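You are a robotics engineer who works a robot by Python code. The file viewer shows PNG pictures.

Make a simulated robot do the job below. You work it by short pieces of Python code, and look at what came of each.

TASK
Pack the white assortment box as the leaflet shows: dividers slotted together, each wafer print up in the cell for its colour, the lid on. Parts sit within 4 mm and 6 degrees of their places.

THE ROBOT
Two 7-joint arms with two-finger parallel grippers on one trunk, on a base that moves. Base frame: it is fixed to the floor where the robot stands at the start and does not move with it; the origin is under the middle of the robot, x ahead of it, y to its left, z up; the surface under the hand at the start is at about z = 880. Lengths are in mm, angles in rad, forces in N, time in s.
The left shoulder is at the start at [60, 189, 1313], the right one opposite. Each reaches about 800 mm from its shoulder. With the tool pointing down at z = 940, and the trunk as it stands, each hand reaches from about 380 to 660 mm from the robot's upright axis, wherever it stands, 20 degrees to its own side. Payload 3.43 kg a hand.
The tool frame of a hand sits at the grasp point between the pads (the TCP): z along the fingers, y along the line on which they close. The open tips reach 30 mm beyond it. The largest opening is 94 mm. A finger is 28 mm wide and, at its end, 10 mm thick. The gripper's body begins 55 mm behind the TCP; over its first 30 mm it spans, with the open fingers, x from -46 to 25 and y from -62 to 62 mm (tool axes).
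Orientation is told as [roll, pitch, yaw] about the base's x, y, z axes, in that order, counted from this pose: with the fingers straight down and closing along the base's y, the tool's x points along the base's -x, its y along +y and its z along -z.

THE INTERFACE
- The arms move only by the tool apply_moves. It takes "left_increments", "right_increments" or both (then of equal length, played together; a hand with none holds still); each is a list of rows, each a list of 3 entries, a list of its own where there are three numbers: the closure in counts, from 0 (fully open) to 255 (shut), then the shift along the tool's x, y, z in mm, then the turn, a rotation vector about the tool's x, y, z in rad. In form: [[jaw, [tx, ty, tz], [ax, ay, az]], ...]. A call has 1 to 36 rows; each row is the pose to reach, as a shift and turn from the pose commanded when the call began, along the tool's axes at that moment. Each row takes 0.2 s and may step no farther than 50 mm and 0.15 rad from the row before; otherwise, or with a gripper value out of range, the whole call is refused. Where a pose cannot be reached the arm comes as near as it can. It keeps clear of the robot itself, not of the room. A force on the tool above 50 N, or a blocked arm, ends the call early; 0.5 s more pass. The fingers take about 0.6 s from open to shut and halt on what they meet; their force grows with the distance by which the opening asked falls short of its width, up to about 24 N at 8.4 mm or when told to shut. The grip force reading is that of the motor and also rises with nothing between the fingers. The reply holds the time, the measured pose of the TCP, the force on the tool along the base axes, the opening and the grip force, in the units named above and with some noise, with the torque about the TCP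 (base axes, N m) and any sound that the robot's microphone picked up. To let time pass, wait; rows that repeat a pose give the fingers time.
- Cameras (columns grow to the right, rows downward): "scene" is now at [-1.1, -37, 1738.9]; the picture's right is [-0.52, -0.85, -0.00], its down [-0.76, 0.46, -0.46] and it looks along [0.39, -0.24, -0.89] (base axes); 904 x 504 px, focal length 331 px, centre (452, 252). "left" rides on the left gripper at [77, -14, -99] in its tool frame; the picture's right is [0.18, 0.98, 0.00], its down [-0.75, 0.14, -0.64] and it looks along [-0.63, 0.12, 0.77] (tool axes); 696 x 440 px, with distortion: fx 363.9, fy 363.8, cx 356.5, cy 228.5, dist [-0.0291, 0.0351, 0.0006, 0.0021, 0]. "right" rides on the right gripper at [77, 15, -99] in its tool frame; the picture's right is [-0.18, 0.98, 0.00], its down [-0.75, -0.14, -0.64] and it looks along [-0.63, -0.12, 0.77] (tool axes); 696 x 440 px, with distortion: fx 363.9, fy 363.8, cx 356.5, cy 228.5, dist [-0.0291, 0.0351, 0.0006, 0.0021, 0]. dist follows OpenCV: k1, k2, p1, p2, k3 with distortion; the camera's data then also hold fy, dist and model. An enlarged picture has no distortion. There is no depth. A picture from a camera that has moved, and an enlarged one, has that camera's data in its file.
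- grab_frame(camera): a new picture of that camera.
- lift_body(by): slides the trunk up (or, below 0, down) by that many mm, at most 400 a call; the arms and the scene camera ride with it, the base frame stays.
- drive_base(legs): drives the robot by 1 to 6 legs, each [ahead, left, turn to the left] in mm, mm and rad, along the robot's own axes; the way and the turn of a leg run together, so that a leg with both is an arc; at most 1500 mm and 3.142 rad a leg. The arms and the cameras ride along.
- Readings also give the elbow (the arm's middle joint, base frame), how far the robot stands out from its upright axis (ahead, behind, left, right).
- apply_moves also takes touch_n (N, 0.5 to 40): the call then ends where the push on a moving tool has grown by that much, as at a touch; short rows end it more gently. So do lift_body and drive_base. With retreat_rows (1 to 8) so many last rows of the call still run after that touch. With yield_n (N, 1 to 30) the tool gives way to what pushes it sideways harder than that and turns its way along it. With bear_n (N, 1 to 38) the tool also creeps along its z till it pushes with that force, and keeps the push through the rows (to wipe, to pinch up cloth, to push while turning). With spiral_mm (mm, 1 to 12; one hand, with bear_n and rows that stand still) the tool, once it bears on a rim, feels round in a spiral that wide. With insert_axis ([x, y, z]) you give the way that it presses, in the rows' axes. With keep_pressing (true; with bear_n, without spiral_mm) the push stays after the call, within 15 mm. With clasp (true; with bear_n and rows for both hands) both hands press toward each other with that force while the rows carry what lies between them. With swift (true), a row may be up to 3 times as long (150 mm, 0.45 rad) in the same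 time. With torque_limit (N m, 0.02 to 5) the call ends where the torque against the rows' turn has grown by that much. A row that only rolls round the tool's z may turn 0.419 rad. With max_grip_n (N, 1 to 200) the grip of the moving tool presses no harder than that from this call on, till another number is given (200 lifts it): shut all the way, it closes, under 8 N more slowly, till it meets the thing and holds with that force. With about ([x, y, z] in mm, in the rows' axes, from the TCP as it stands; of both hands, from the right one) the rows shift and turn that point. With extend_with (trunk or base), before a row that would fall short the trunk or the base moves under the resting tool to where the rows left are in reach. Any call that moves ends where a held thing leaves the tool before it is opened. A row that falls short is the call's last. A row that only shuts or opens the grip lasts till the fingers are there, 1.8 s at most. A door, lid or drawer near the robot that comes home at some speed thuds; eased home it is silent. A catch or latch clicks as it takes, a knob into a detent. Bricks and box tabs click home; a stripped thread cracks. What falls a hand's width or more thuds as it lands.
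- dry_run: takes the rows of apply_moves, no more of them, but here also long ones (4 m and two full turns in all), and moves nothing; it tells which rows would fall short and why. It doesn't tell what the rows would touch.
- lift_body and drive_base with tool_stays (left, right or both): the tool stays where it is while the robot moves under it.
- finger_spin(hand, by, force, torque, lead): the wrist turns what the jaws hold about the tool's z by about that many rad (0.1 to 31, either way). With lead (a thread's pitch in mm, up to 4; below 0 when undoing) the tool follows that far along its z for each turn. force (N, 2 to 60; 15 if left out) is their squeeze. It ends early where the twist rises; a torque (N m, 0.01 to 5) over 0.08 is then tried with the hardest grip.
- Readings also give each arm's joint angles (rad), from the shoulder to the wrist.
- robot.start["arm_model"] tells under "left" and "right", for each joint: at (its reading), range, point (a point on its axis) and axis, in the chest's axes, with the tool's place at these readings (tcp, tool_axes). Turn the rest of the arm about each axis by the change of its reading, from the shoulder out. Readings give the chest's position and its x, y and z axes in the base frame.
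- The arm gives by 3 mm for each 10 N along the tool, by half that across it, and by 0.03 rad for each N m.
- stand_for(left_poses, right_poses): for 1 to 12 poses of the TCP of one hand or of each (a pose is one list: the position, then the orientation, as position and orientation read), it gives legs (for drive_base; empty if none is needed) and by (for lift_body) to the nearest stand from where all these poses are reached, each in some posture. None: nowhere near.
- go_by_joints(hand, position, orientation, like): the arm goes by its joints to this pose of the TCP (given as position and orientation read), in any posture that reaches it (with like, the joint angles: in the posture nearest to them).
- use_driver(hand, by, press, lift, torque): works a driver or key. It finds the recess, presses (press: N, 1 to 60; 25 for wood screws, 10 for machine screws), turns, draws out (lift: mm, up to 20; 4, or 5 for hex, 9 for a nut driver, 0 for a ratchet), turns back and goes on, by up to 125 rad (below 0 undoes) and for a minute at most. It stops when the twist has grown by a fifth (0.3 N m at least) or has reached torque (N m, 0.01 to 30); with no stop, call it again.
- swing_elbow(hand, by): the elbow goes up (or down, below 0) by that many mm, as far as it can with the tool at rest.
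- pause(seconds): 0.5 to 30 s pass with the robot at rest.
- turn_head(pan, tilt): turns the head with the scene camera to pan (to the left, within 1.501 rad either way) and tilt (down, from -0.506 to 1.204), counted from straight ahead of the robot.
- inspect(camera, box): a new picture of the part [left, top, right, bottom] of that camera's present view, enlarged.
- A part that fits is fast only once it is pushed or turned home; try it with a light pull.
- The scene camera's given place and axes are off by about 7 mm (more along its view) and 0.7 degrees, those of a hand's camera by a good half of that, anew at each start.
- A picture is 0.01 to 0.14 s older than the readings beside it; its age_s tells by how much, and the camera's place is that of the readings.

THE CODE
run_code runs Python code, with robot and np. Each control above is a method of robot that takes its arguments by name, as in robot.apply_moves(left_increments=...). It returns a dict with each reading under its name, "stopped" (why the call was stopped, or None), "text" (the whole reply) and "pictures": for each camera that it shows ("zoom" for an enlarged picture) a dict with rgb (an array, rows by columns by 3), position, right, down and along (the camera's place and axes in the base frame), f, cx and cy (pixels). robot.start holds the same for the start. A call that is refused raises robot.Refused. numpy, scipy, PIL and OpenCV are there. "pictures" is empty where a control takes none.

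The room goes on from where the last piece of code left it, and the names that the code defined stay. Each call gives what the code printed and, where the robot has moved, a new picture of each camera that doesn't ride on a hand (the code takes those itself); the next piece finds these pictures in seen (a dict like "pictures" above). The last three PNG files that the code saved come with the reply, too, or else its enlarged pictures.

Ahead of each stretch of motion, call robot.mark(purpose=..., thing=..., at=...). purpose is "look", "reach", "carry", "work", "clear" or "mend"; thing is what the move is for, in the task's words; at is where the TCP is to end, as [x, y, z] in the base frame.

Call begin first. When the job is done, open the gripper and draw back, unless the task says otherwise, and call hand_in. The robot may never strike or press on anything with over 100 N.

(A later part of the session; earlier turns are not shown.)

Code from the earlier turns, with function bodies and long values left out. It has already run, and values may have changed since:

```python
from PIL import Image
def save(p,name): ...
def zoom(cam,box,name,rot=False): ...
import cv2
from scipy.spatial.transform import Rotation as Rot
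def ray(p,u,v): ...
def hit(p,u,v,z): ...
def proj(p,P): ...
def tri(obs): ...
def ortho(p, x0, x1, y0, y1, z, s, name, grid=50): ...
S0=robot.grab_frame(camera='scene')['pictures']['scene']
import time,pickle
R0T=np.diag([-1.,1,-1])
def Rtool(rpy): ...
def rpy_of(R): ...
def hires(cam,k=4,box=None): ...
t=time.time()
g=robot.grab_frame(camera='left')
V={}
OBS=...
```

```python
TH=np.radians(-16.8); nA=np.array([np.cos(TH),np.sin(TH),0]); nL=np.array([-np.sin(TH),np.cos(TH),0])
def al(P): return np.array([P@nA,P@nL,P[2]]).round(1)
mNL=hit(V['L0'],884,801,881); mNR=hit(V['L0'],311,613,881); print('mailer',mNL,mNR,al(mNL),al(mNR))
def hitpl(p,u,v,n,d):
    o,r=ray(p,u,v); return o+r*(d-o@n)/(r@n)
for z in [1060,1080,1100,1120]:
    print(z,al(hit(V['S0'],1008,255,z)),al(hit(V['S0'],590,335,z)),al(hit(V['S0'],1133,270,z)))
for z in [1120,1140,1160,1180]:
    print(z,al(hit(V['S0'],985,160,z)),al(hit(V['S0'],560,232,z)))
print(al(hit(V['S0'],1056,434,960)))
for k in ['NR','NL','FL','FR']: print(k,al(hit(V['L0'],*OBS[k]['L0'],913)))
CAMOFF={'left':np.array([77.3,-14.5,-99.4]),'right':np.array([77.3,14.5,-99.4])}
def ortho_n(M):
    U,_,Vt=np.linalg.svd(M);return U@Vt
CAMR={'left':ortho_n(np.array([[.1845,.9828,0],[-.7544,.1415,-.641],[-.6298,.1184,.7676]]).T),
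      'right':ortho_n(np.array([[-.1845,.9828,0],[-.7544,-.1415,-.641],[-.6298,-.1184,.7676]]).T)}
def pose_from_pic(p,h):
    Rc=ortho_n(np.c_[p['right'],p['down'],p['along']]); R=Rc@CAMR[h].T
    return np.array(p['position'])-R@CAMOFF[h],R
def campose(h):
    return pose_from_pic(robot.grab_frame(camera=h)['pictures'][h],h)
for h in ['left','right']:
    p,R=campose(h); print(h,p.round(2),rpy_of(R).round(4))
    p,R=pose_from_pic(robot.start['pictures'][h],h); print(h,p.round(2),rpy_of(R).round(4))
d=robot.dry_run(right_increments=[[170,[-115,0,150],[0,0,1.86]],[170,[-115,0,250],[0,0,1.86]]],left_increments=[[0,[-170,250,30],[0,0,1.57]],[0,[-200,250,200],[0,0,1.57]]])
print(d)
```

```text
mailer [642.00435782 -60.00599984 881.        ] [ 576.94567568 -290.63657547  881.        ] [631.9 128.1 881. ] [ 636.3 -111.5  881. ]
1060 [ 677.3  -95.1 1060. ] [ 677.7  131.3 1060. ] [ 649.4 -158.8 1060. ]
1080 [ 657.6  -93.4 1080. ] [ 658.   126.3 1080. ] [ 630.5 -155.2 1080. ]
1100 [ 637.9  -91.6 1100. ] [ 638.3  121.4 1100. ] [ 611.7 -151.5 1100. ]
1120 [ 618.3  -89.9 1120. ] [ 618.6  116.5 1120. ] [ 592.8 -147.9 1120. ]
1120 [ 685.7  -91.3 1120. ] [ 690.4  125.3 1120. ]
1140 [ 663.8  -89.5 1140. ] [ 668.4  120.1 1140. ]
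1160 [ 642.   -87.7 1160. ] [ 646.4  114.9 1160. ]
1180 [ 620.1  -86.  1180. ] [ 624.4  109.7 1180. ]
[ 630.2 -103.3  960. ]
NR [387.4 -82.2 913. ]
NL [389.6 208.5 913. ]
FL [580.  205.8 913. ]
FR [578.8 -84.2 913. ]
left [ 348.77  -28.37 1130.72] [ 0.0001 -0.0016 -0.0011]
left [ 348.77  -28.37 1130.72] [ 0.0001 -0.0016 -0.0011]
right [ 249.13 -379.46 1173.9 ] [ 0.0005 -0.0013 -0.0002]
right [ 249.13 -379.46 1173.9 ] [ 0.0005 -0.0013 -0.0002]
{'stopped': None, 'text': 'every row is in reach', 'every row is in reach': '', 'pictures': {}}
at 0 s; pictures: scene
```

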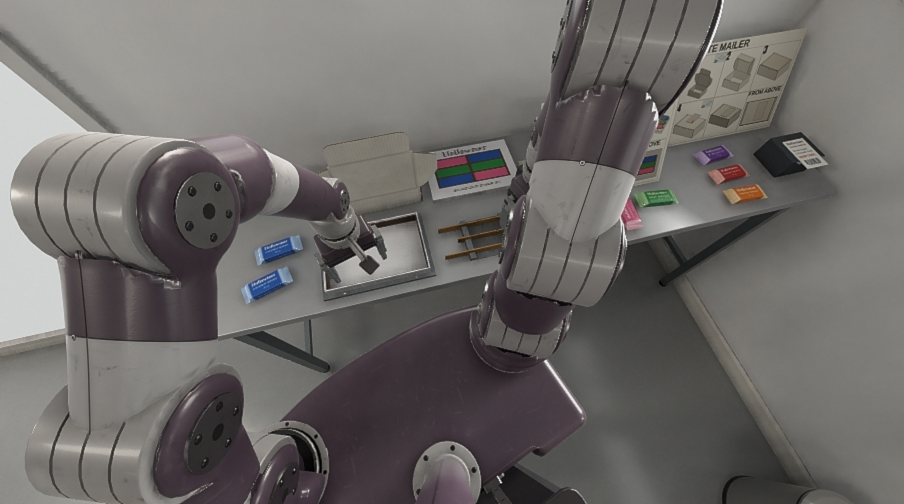

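```python
from scipy.spatial.transform import Slerp
from scipy.interpolate import PchipInterpolator
JAW={'left':0,'right':0}
def cnt(w): return int(round(255*(1-w/94.)))
def Ry(deg): return Rtool([0,0,np.radians(deg)])
CMD={h:campose(h) for h in ['left','right']}
LAST={}
def brief(r,hs=('left','right')):
    print('t',r.get('time_s'),'stopped:',r['stopped'])
    for h in hs:
        print(' ',h,r[h+'_position'],np.degrees(r[h+'_orientation']).round(2),'F',r[h+'_wrist_force'],'M',r[h+'_moment'],'w',r[h+'_grip_width'],r[h+'_gripper_force'])
    known=('_position','_orientation','_wrist_force','_moment','_grip_width','_gripper_force','_joint angles','_elbow')
    for k,v in r.items():
        if not k.endswith(known) and k not in ('text','pictures','stopped','time_s','stands out','chest axes','head pan, tilt','trunk travel left (down, up)'): print('  ',k,v)
def plan(h,wps,v=40,w=0.13,start=None):
    # wps: list of (pos,R,jaw); returns sampler and needed rows
    p0,R0_=start or CMD[h]
    P=[np.array(p0,float)]+[np.array(x[0],float) for x in wps]; Rs=[R0_]+[x[1] for x in wps]; J=[JAW[h]]+[x[2] for x in wps]
    T=[0]
    for i in range(1,len(P)):
        vv=wps[i-1][3] if len(wps[i-1])>3 else v
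        T.append(T[-1]+max(np.linalg.norm(P[i]-P[i-1])/vv,Rot.from_matrix(Rs[i-1].T@Rs[i]).magnitude()/w,0.5))
    T=np.array(T); fp=PchipInterpolator(T,np.array(P)) if len(P)>2 else (lambda t:P[0]+(P[1]-P[0])*t/T[-1]); fr=Slerp(T,Rot.from_matrix(np.array(Rs)))
    def f(s):
        t=min(max(s,0),1)*T[-1]; return fp(t),fr(t).as_matrix(),np.interp(t,T,J)
    return f,T[-1]
def ease(n):
    sp=np.ones(n)
    if n>=4: sp[0]=.5;sp[-1]=.35;sp[-2]=.75
    return np.cumsum(sp)/sp.sum()
def torow(h,p,R,j):
    p0,R0_=CMD[h]
    return [int(round(j)),[float(x) for x in R0_.T@(p-p0)],[float(x) for x in Rot.from_matrix(R0_.T@R).as_rotvec()]]
def go(left=None,right=None,v=40,w=0.13,dry=False,hold=0,quiet=False,**kw):
    W={h:x for h,x in (('left',left),('right',right)) if x}
    pl={h:plan(h,x,v,w) for h,x in W.items()}
    T=max(x[1] for x in pl.values()); n=int(np.ceil(T+(1.4 if T>2.6 else 0)))
    while True:
        ss=ease(n); sm={h:[pl[h][0](s) for s in ss] for h in W}; ok=True
        for h in W:
            q=[CMD[h]]+[x[:2] for x in sm[h]]
            for a,b in zip(q,q[1:]):
                if np.linalg.norm(a[0]-b[0])>49 or Rot.from_matrix(a[1].T@b[1]).magnitude()>(0.148 if w<0.15 else 0.4): ok=False
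        if ok: break
        n+=1
    args={h+'_increments':[torow(h,*x) for x in sm[h]+[sm[h][-1]]*hold] for h in W}
    if dry:
        d=robot.dry_run(**args); print(n,'rows:',d['text']); return d
    r=robot.apply_moves(**args,**kw)
    for h in W:
        JAW[h]=int(round(sm[h][-1][2]))
        CMD[h]=campose(h) if r['stopped'] else (sm[h][-1][0],sm[h][-1][1])
    LAST.clear();LAST.update(r)
    if not quiet:
        brief(r,tuple(W))
        for h in W:
            p,R=campose(h); print('  cam-pose',h,p.round(2),np.degrees(rpy_of(R)).round(2),'cmd',CMD[h][0].round(2))
    return r
a=hit(V['R0'],851,438,910);b=hit(V['R0'],1338,486,910);sc=(a+b)/2;print(a,b,sc,np.linalg.norm(a-b),np.degrees(np.arctan2(*(b-a)[[1,0]])))
wl=[([540,220,1120],Ry(-90),0)]; wr=[([sc[0],sc[1],1040],Ry(73),cnt(60))]
d=go(wl,wr,dry=True)
if 'every' in d['text']:
    robot.mark(purpose='reach',thing='short divider',at=[float(sc[0]),float(sc[1]),1040])
    r=go(wl,wr)
```

```text
[ 340.10527986 -477.45140153  910.        ] [ 393.01127501 -303.50348083  910.        ] [ 366.55827744 -390.47744118  910.        ] 181.815630353135 73.08294108962498
14 rows: every row is in reach
t 4.0 stopped: None
  left [538.3, 220.0, 1120.7] [ -0.29  -0.11 -89.95] F [0.0, 0.3, 0.3] M [0.02, -0.01, -0.02] w 93.9 0.0
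  right [366.7, -389.6, 1041.6] [ 0.11  0.   72.94] F [1.0, 1.0, 0.0] M [-0.05, 0.02, 0.02] w 59.9 0.1
   left joints allow a turn about the tool's z of [1.222, -4.538]
   right joints allow a turn about the tool's z of [4.712, -1.047]
   robot x, y, heading [-2.3, 4.1, -0.001]
   chest position [2.4, -0.7, 1312.1]
  cam-pose left [ 537.    220.04 1119.8 ] [-2.700e-01  3.000e-02 -9.002e+01] cmd [ 540.  220. 1120.]
  cam-pose right [ 366.1  -388.54 1042.27] [ 0.21 -0.09 72.89] cmd [ 366.56 -390.48 1040.  ]
at 4 s; pictures: scene
```

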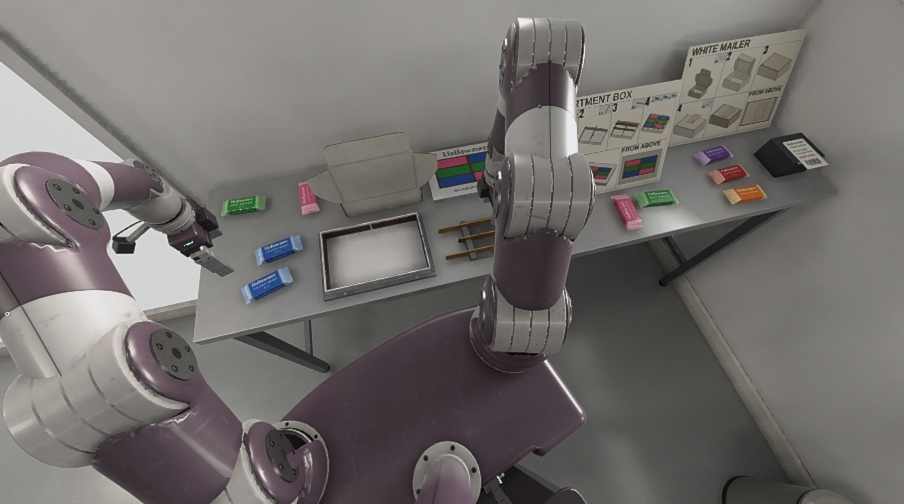

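```python
def snap(nm,cam,k=3,box=None):
    p=hires(cam,k,box); V[nm]=p
    if cam!='scene':
        p['tp'],p['tR']=pose_from_pic(p,cam); p['rp']=np.array(LAST[cam+'_position']); p['rR']=Rtool(LAST[cam+'_orientation']); p['w']=LAST[cam+'_grip_width']
    save(p,nm+'.jpg' if False else nm+'.png'); return p
for nm,h in [('L0','left'),('R0','right')]:
    p=V[nm];p['rp'],p['rR']=p['tp'],p['tR'];p['tp'],p['tR']=pose_from_pic(p,h);p['w']=94
print(LAST['text'])
for h in ['left','right']:
    if h in LAST['pictures']: print(pose_from_pic(LAST['pictures'][h],h)[0]); 
    print(campose(h)[0])
snap('L1','left');snap('R1','right');snap('S1','scene',5,[200,110,540,320])
zoom('scene',[570,75,700,200],'z1.png');
```

```text
time_s: 4.0
left_position: [538.3, 220.0, 1120.7]
left_orientation: [-0.005, -0.002, -1.57]
left_wrist_force: [0.0, 0.3, 0.3]
left_moment: [0.02, -0.01, -0.02]
left_grip_width: 93.9
left_gripper_force: 0.0
left_joint angles: [0.066, 0.757, 0.206, 1.381, 0.0, 0.799, -1.635]
left_elbow: [317.8, 205.1, 1491.8]
right_position: [366.7, -389.6, 1041.6]
right_orientation: [0.002, 0.0, 1.273]
right_wrist_force: [1.0, 1.0, 0.0]
right_moment: [-0.05, 0.02, 0.02]
right_grip_width: 59.9
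right_gripper_force: 0.1
right_joint angles: [0.579, 0.611, 0.433, 1.773, -0.002, 0.325, -1.852]
right_elbow: [266.0, -322.1, 1493.4]
left joints allow a turn about the tool's z of: [1.222, -4.538]
right joints allow a turn about the tool's z of: [4.712, -1.047]
trunk travel left (down, up): [-885.0, 105.0]
robot x, y, heading: [-2.3, 4.1, -0.001]
stands out: [600.0, 230.0, 324.0, 486.0]
chest position: [2.4, -0.7, 1312.1]
chest axes: [[1.0, 0.0, -0.0019], [0.0, 1.0, 0.0006], [0.0019, -0.0006, 1.0]]
head pan, tilt: [-0.548, 1.094]
[ 537.00256419  220.04103385 1119.79683249]
[ 366.10291621 -388.53757672 1042.26601745]
at 4 s; pictures: S1.png, z1.png
```

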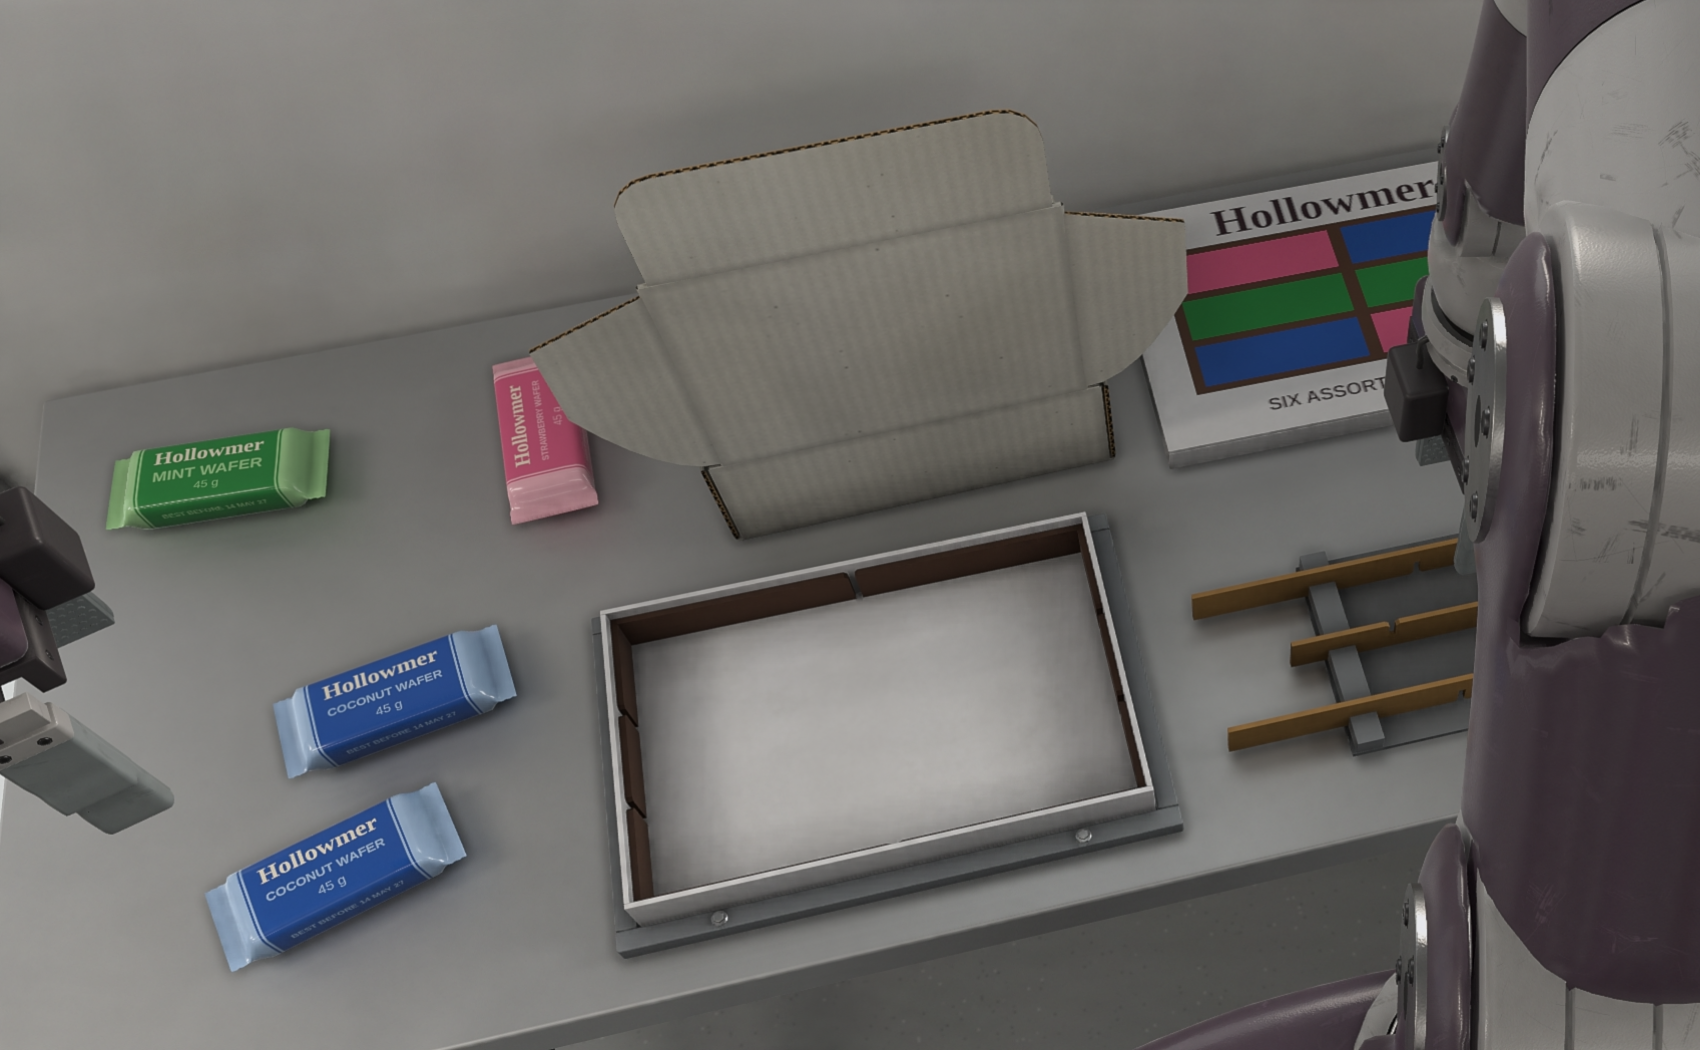

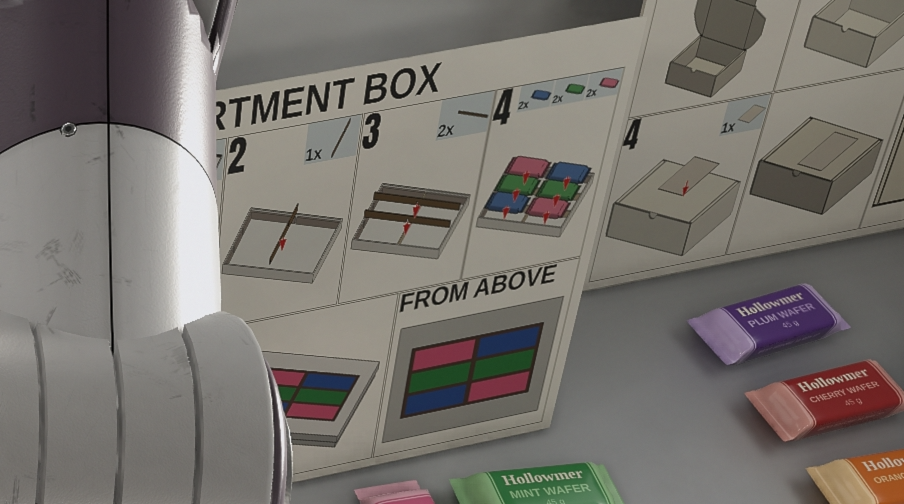

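View /workdir/runs/start0/L1.png

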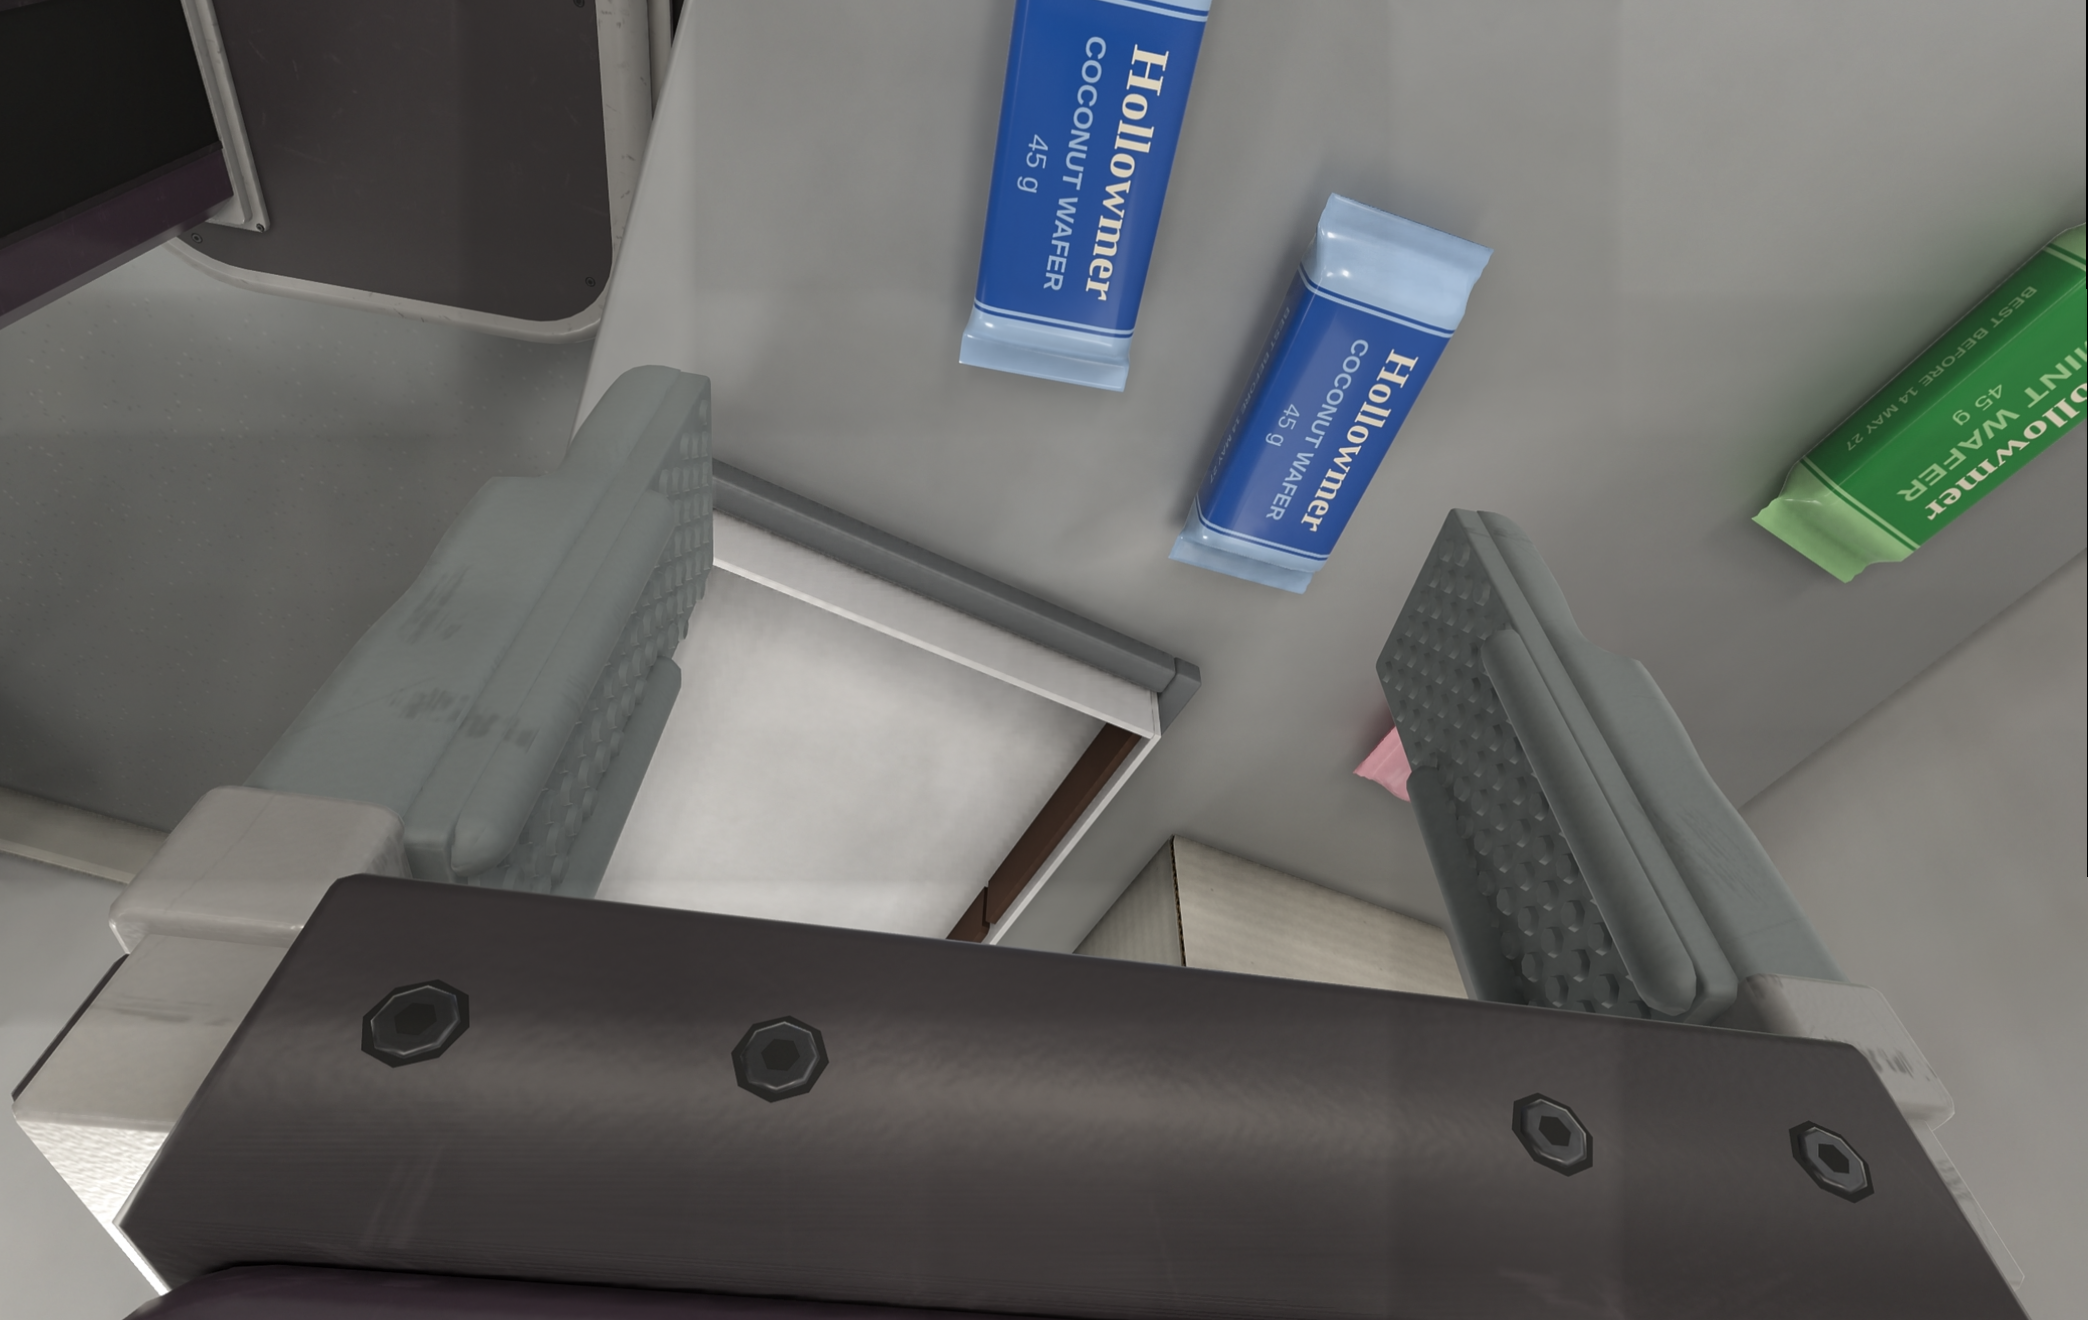

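View /workdir/runs/start0/R1.png

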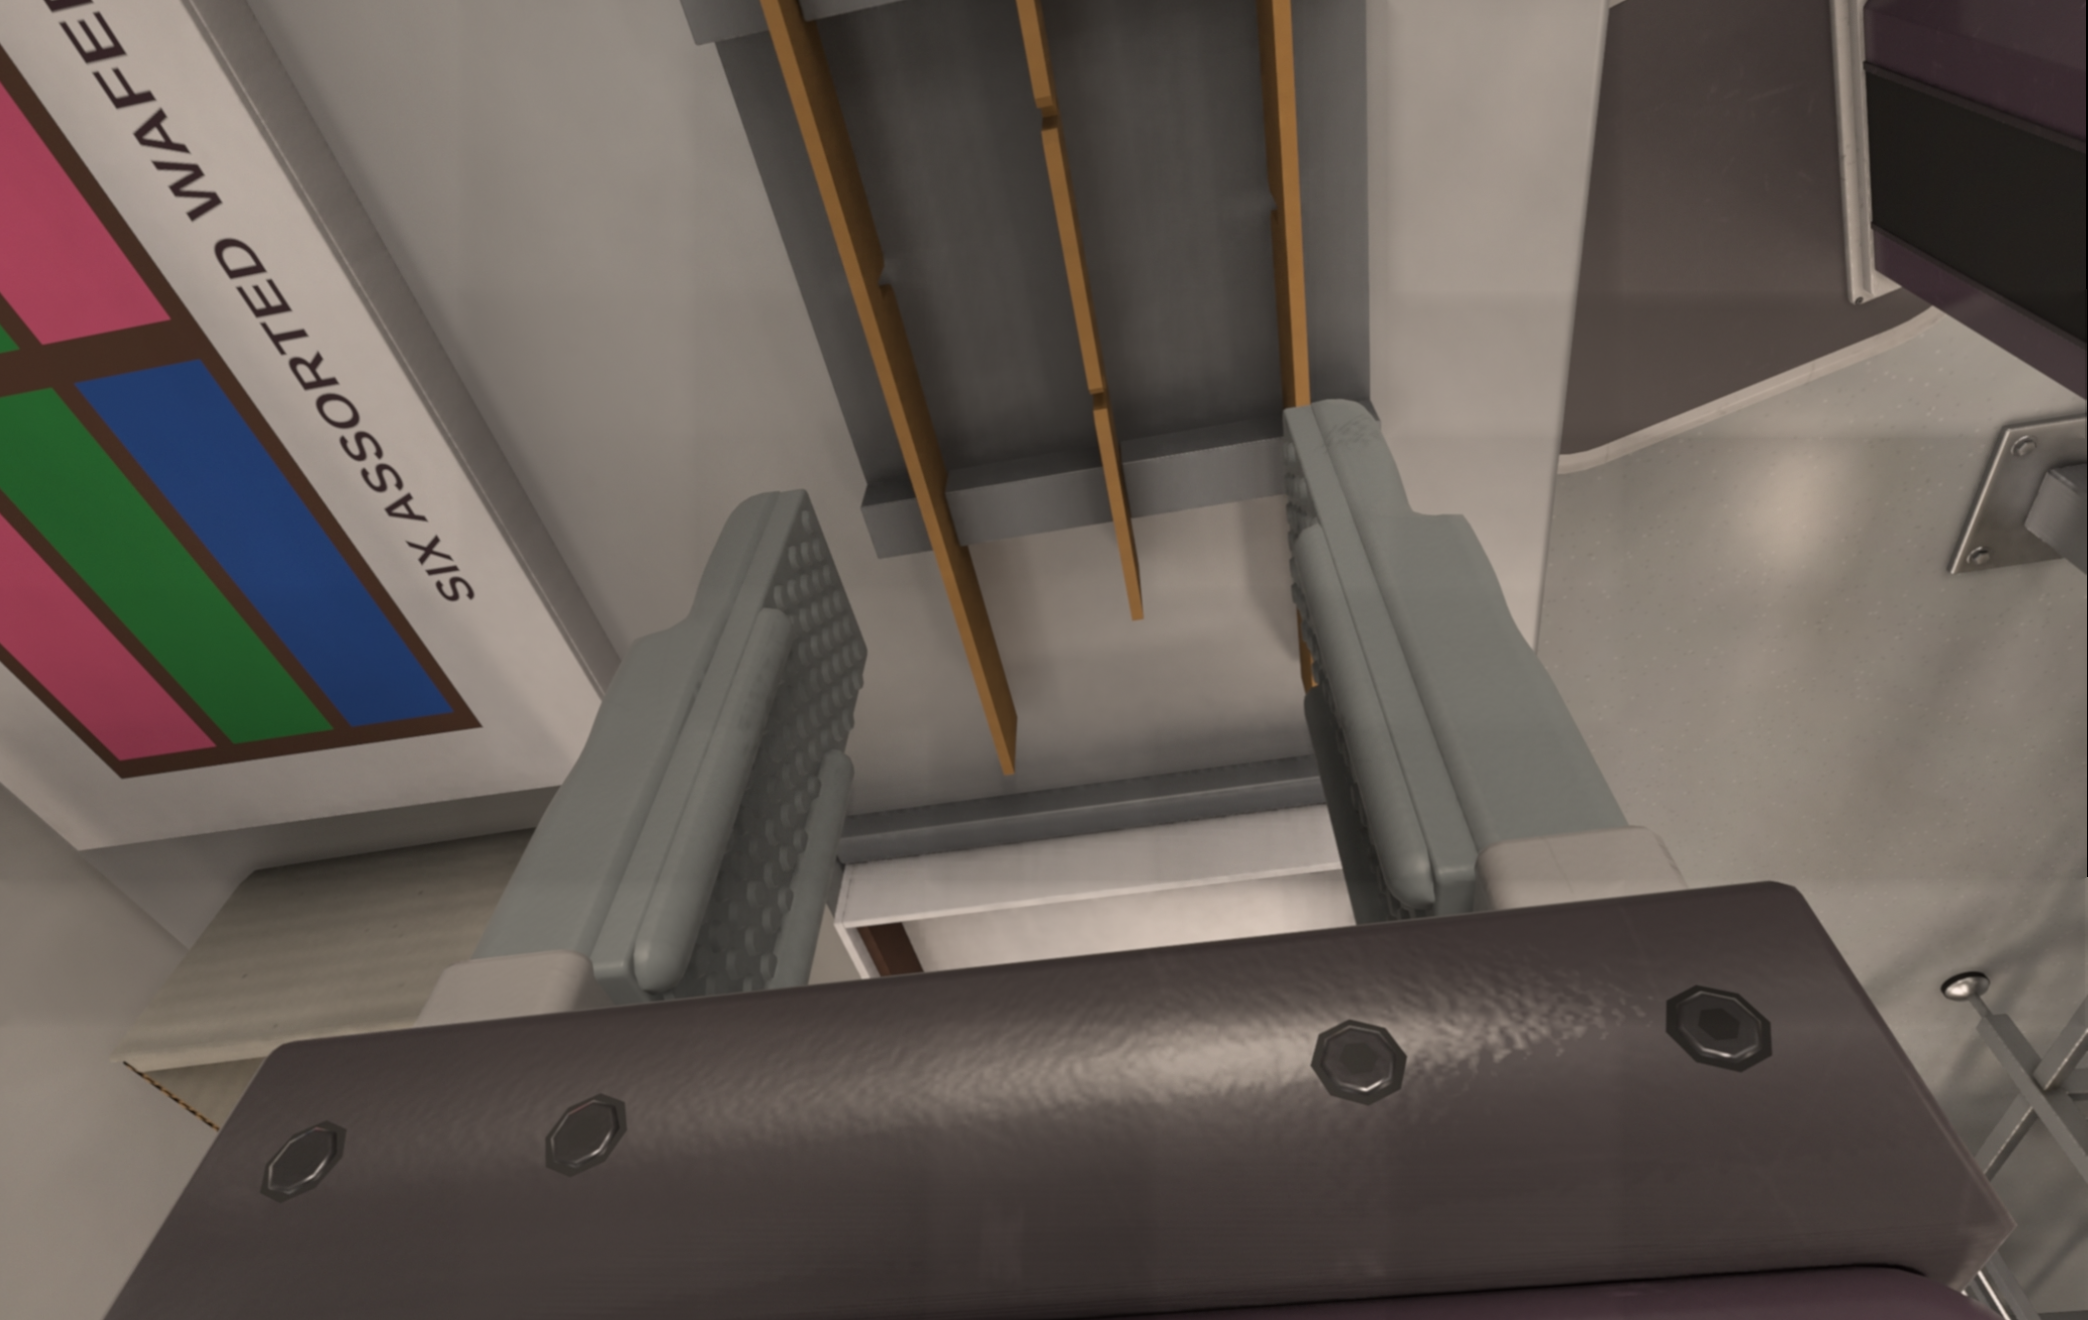

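View /workdir/runs/start0/S1.png

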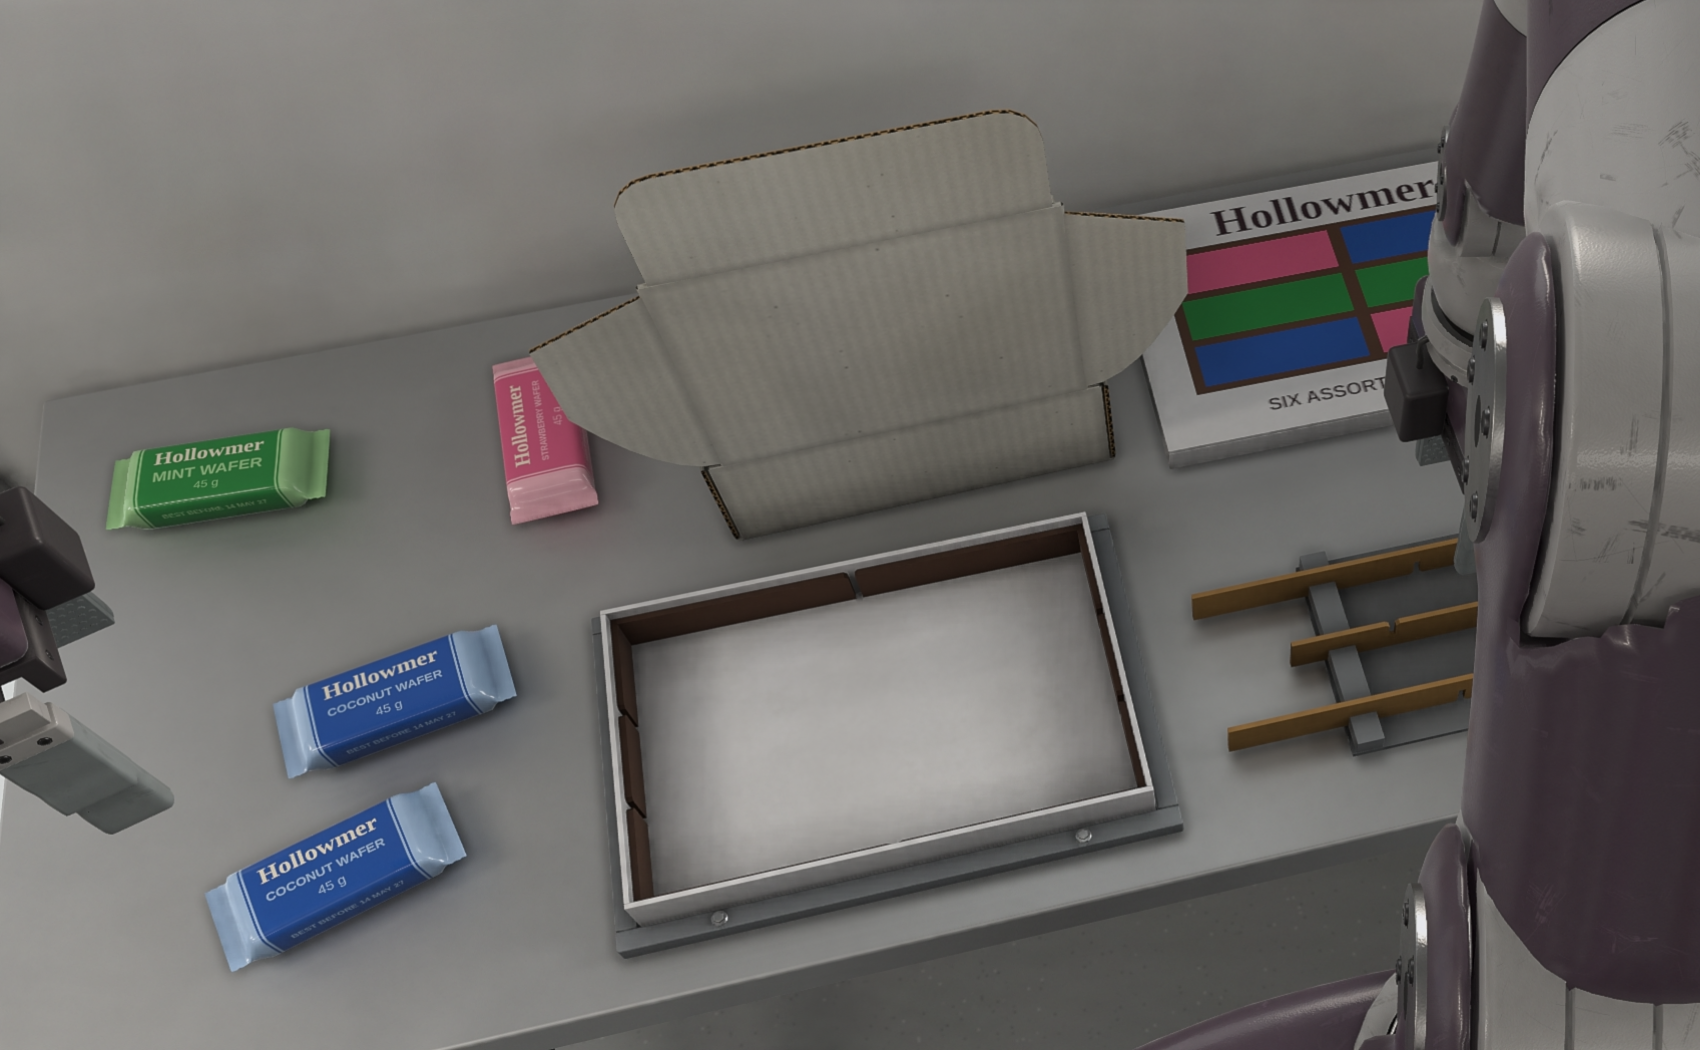

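```python
def toolproj(p,Pt): return proj(p,p['tp']+np.asarray(Pt,float)@p['tR'].T)
for nm in ['L0','R0','R1']:
    p=V[nm];w=p['w']/2
    print(nm,p['cx'],p['cy'],toolproj(p,[[14,-w,30],[14,w,30],[-14,-w,30],[-14,w,30]]).round(0).tolist())
def patches(items,name,r=24,s=5,cols=6):
    tiles=[]
    for lab,vn,(u,v) in items:
        M=np.array([[s,0,r*s-s*u],[0,s,r*s-s*v]],float)
        t=cv2.warpAffine(V[vn]['rgb'],M,(2*r*s,2*r*s),flags=cv2.INTER_CUBIC).astype(np.float32)
        lo,hi=np.percentile(t,[0.5,99.5]); t=((t-lo)/(hi-lo+1e-6)*235+10).clip(0,255).astype(np.uint8).copy()
        c=r*s
        for d in (-1,1):
            cv2.line(t,(c+d*6,c),(c+d*20,c),(255,0,0),1);cv2.line(t,(c,c+d*6),(c,c+d*20),(255,0,0),1)
        cv2.putText(t,f'{lab} {vn} {u:.0f},{v:.0f}',(2,12),0,0.42,(0,255,0),1); t[0]=0;t[:,0]=0
        tiles.append(t)
    while len(tiles)%cols: tiles.append(np.zeros_like(tiles[0]))
    Image.fromarray(np.vstack([np.hstack(tiles[i:i+cols]) for i in range(0,len(tiles),cols)])).save(name)
patches([('t','L0',(709,377)),('t','L0',(1452,509)),('t','L0',(713,556)),('t','L0',(1376,666)),('t','R0',(683,510)),('t','R0',(1423,386)),('t','R0',(756,666)),('t','R0',(1419,562)),('t','R1',(807,489)),('t','R1',(1284,408)),('t','R1',(868,650)),('t','R1',(1292,580))],'p.png')
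```

```text
L0 1069.5 685.5 [[718.0, 365.0], [1433.0, 488.0], [721.0, 552.0], [1359.0, 650.0]]
R0 1069.5 685.5 [[706.0, 488.0], [1421.0, 365.0], [780.0, 650.0], [1418.0, 552.0]]
R1 1069.5 685.5 [[828.0, 467.0], [1283.0, 388.0], [889.0, 633.0], [1295.0, 571.0]]
at 4 s; pictures: p.png
```

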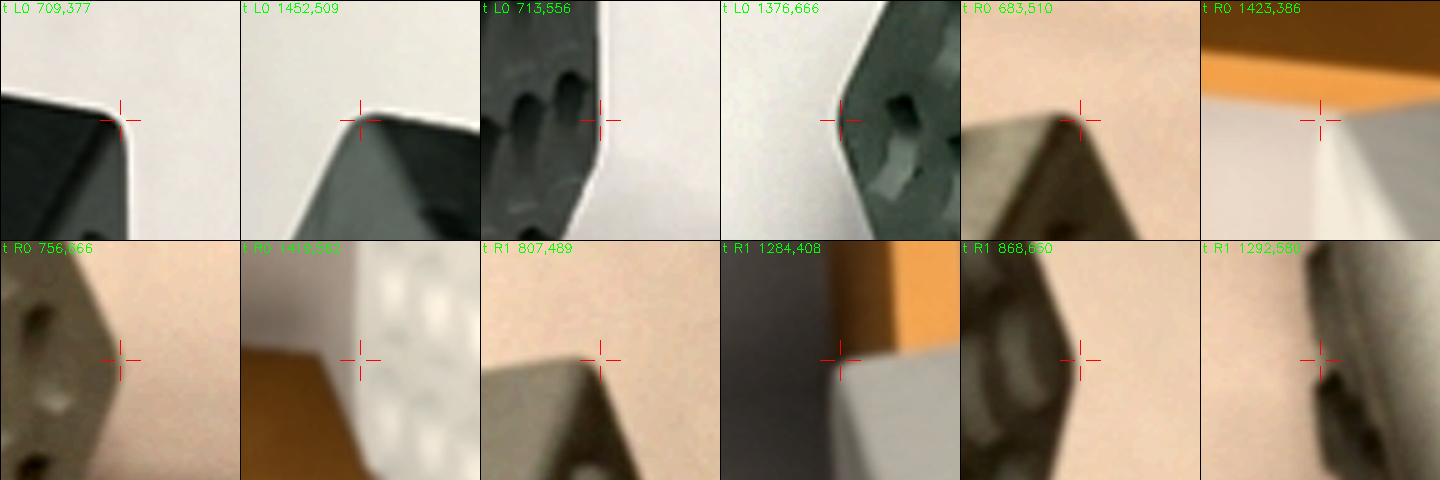

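```python
def add(vn,d):
    for k,uv in d.items(): OBS.setdefault(k,{})[vn]=uv
add('S1',{'NR':(1153,788),'NL':(624,910),'FL':(600,611),'FR':(1085,513),'BR':(1084,833),'BL':(719,917),'lfLt':(1192,597),'lfLb':(1194,619),'sLt':(1290,644),'sLb':(1292,666),'lnLt':(1228,729),'lnLb':(1229,751),'lidNL':(1168,453),'prNL':(1197,394),'mNRb':(1114,457),'mNLb':(737,539),
 'bB1':(289,778),'bB2':(274,703),'bB3':(498,625),'bB4':(517,696),'bA1':(231,971),'bA2':(206,893),'bA3':(436,783),'bA4':(467,856),'gL4':(326,498),'gL3':(330,429),'pL4':(598,504)})
add('L1',{'FL':(1160,738),'mNLb':(1174,836),'bB1':(1332,193),'bB2':(1494,250),'bB3':(1303,593),'bB4':(1168,557),'bA3':(1124,391),'bA4':(959,362),'gL4':(1751,518),'gL3':(1847,583),'pL4':(1353,771)})
add('L0',{'mNLb':(884,801),'bB4':(1233,800),'bB3':(1192,874),'bA4':(1385,768),'bA1':(1724,721)})
add('R1',{'FR':(834,922),'lfLt':(1008,774),'lfLb':(1018,716),'sLt':(1137,619),'prNL':(482,727),'prFL':(122,778),'lidFL':(79,850),'mNRb':(0,0),'sS1':(1098,398),'sS2':(1048,114),'pk':(171,319),'bl':(200,360),'pk2':(44,344),'bl2':(74,385)})
del OBS['mNRb']['R1']
add('R0',{'sS1':(1177,472),'sS2':(1017,455),'sRt':(851,437),'sRb':(862,404),'lfRt':(726,529),'lfRb':(740,495),'lnRt':(702,299),'lnRb':(720,269),'pk':(996,813),'bl':(1014,815),'pk2':(992,857),'bl2':(1010,859)})
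it=[(k,v,uv) for k,o in OBS.items() for v,uv in o.items() if v[0]=='R' and k not in('railR','mNRt')]
patches(it,'p1.png',r=16,s=6,cols=8)
it=[(k,v,uv) for k,o in OBS.items() for v,uv in o.items() if v[0]=='L' and k not in('railL','mNRt')]
patches(it,'p2.png',r=16,s=6,cols=8)
it=[(k,v,uv) for k,o in OBS.items() for v,uv in o.items() if v=='S1']
patches(it,'p3.png',r=16,s=6,cols=8)
```

```text
at 4 s; pictures: p1.png, p2.png, p3.png
```

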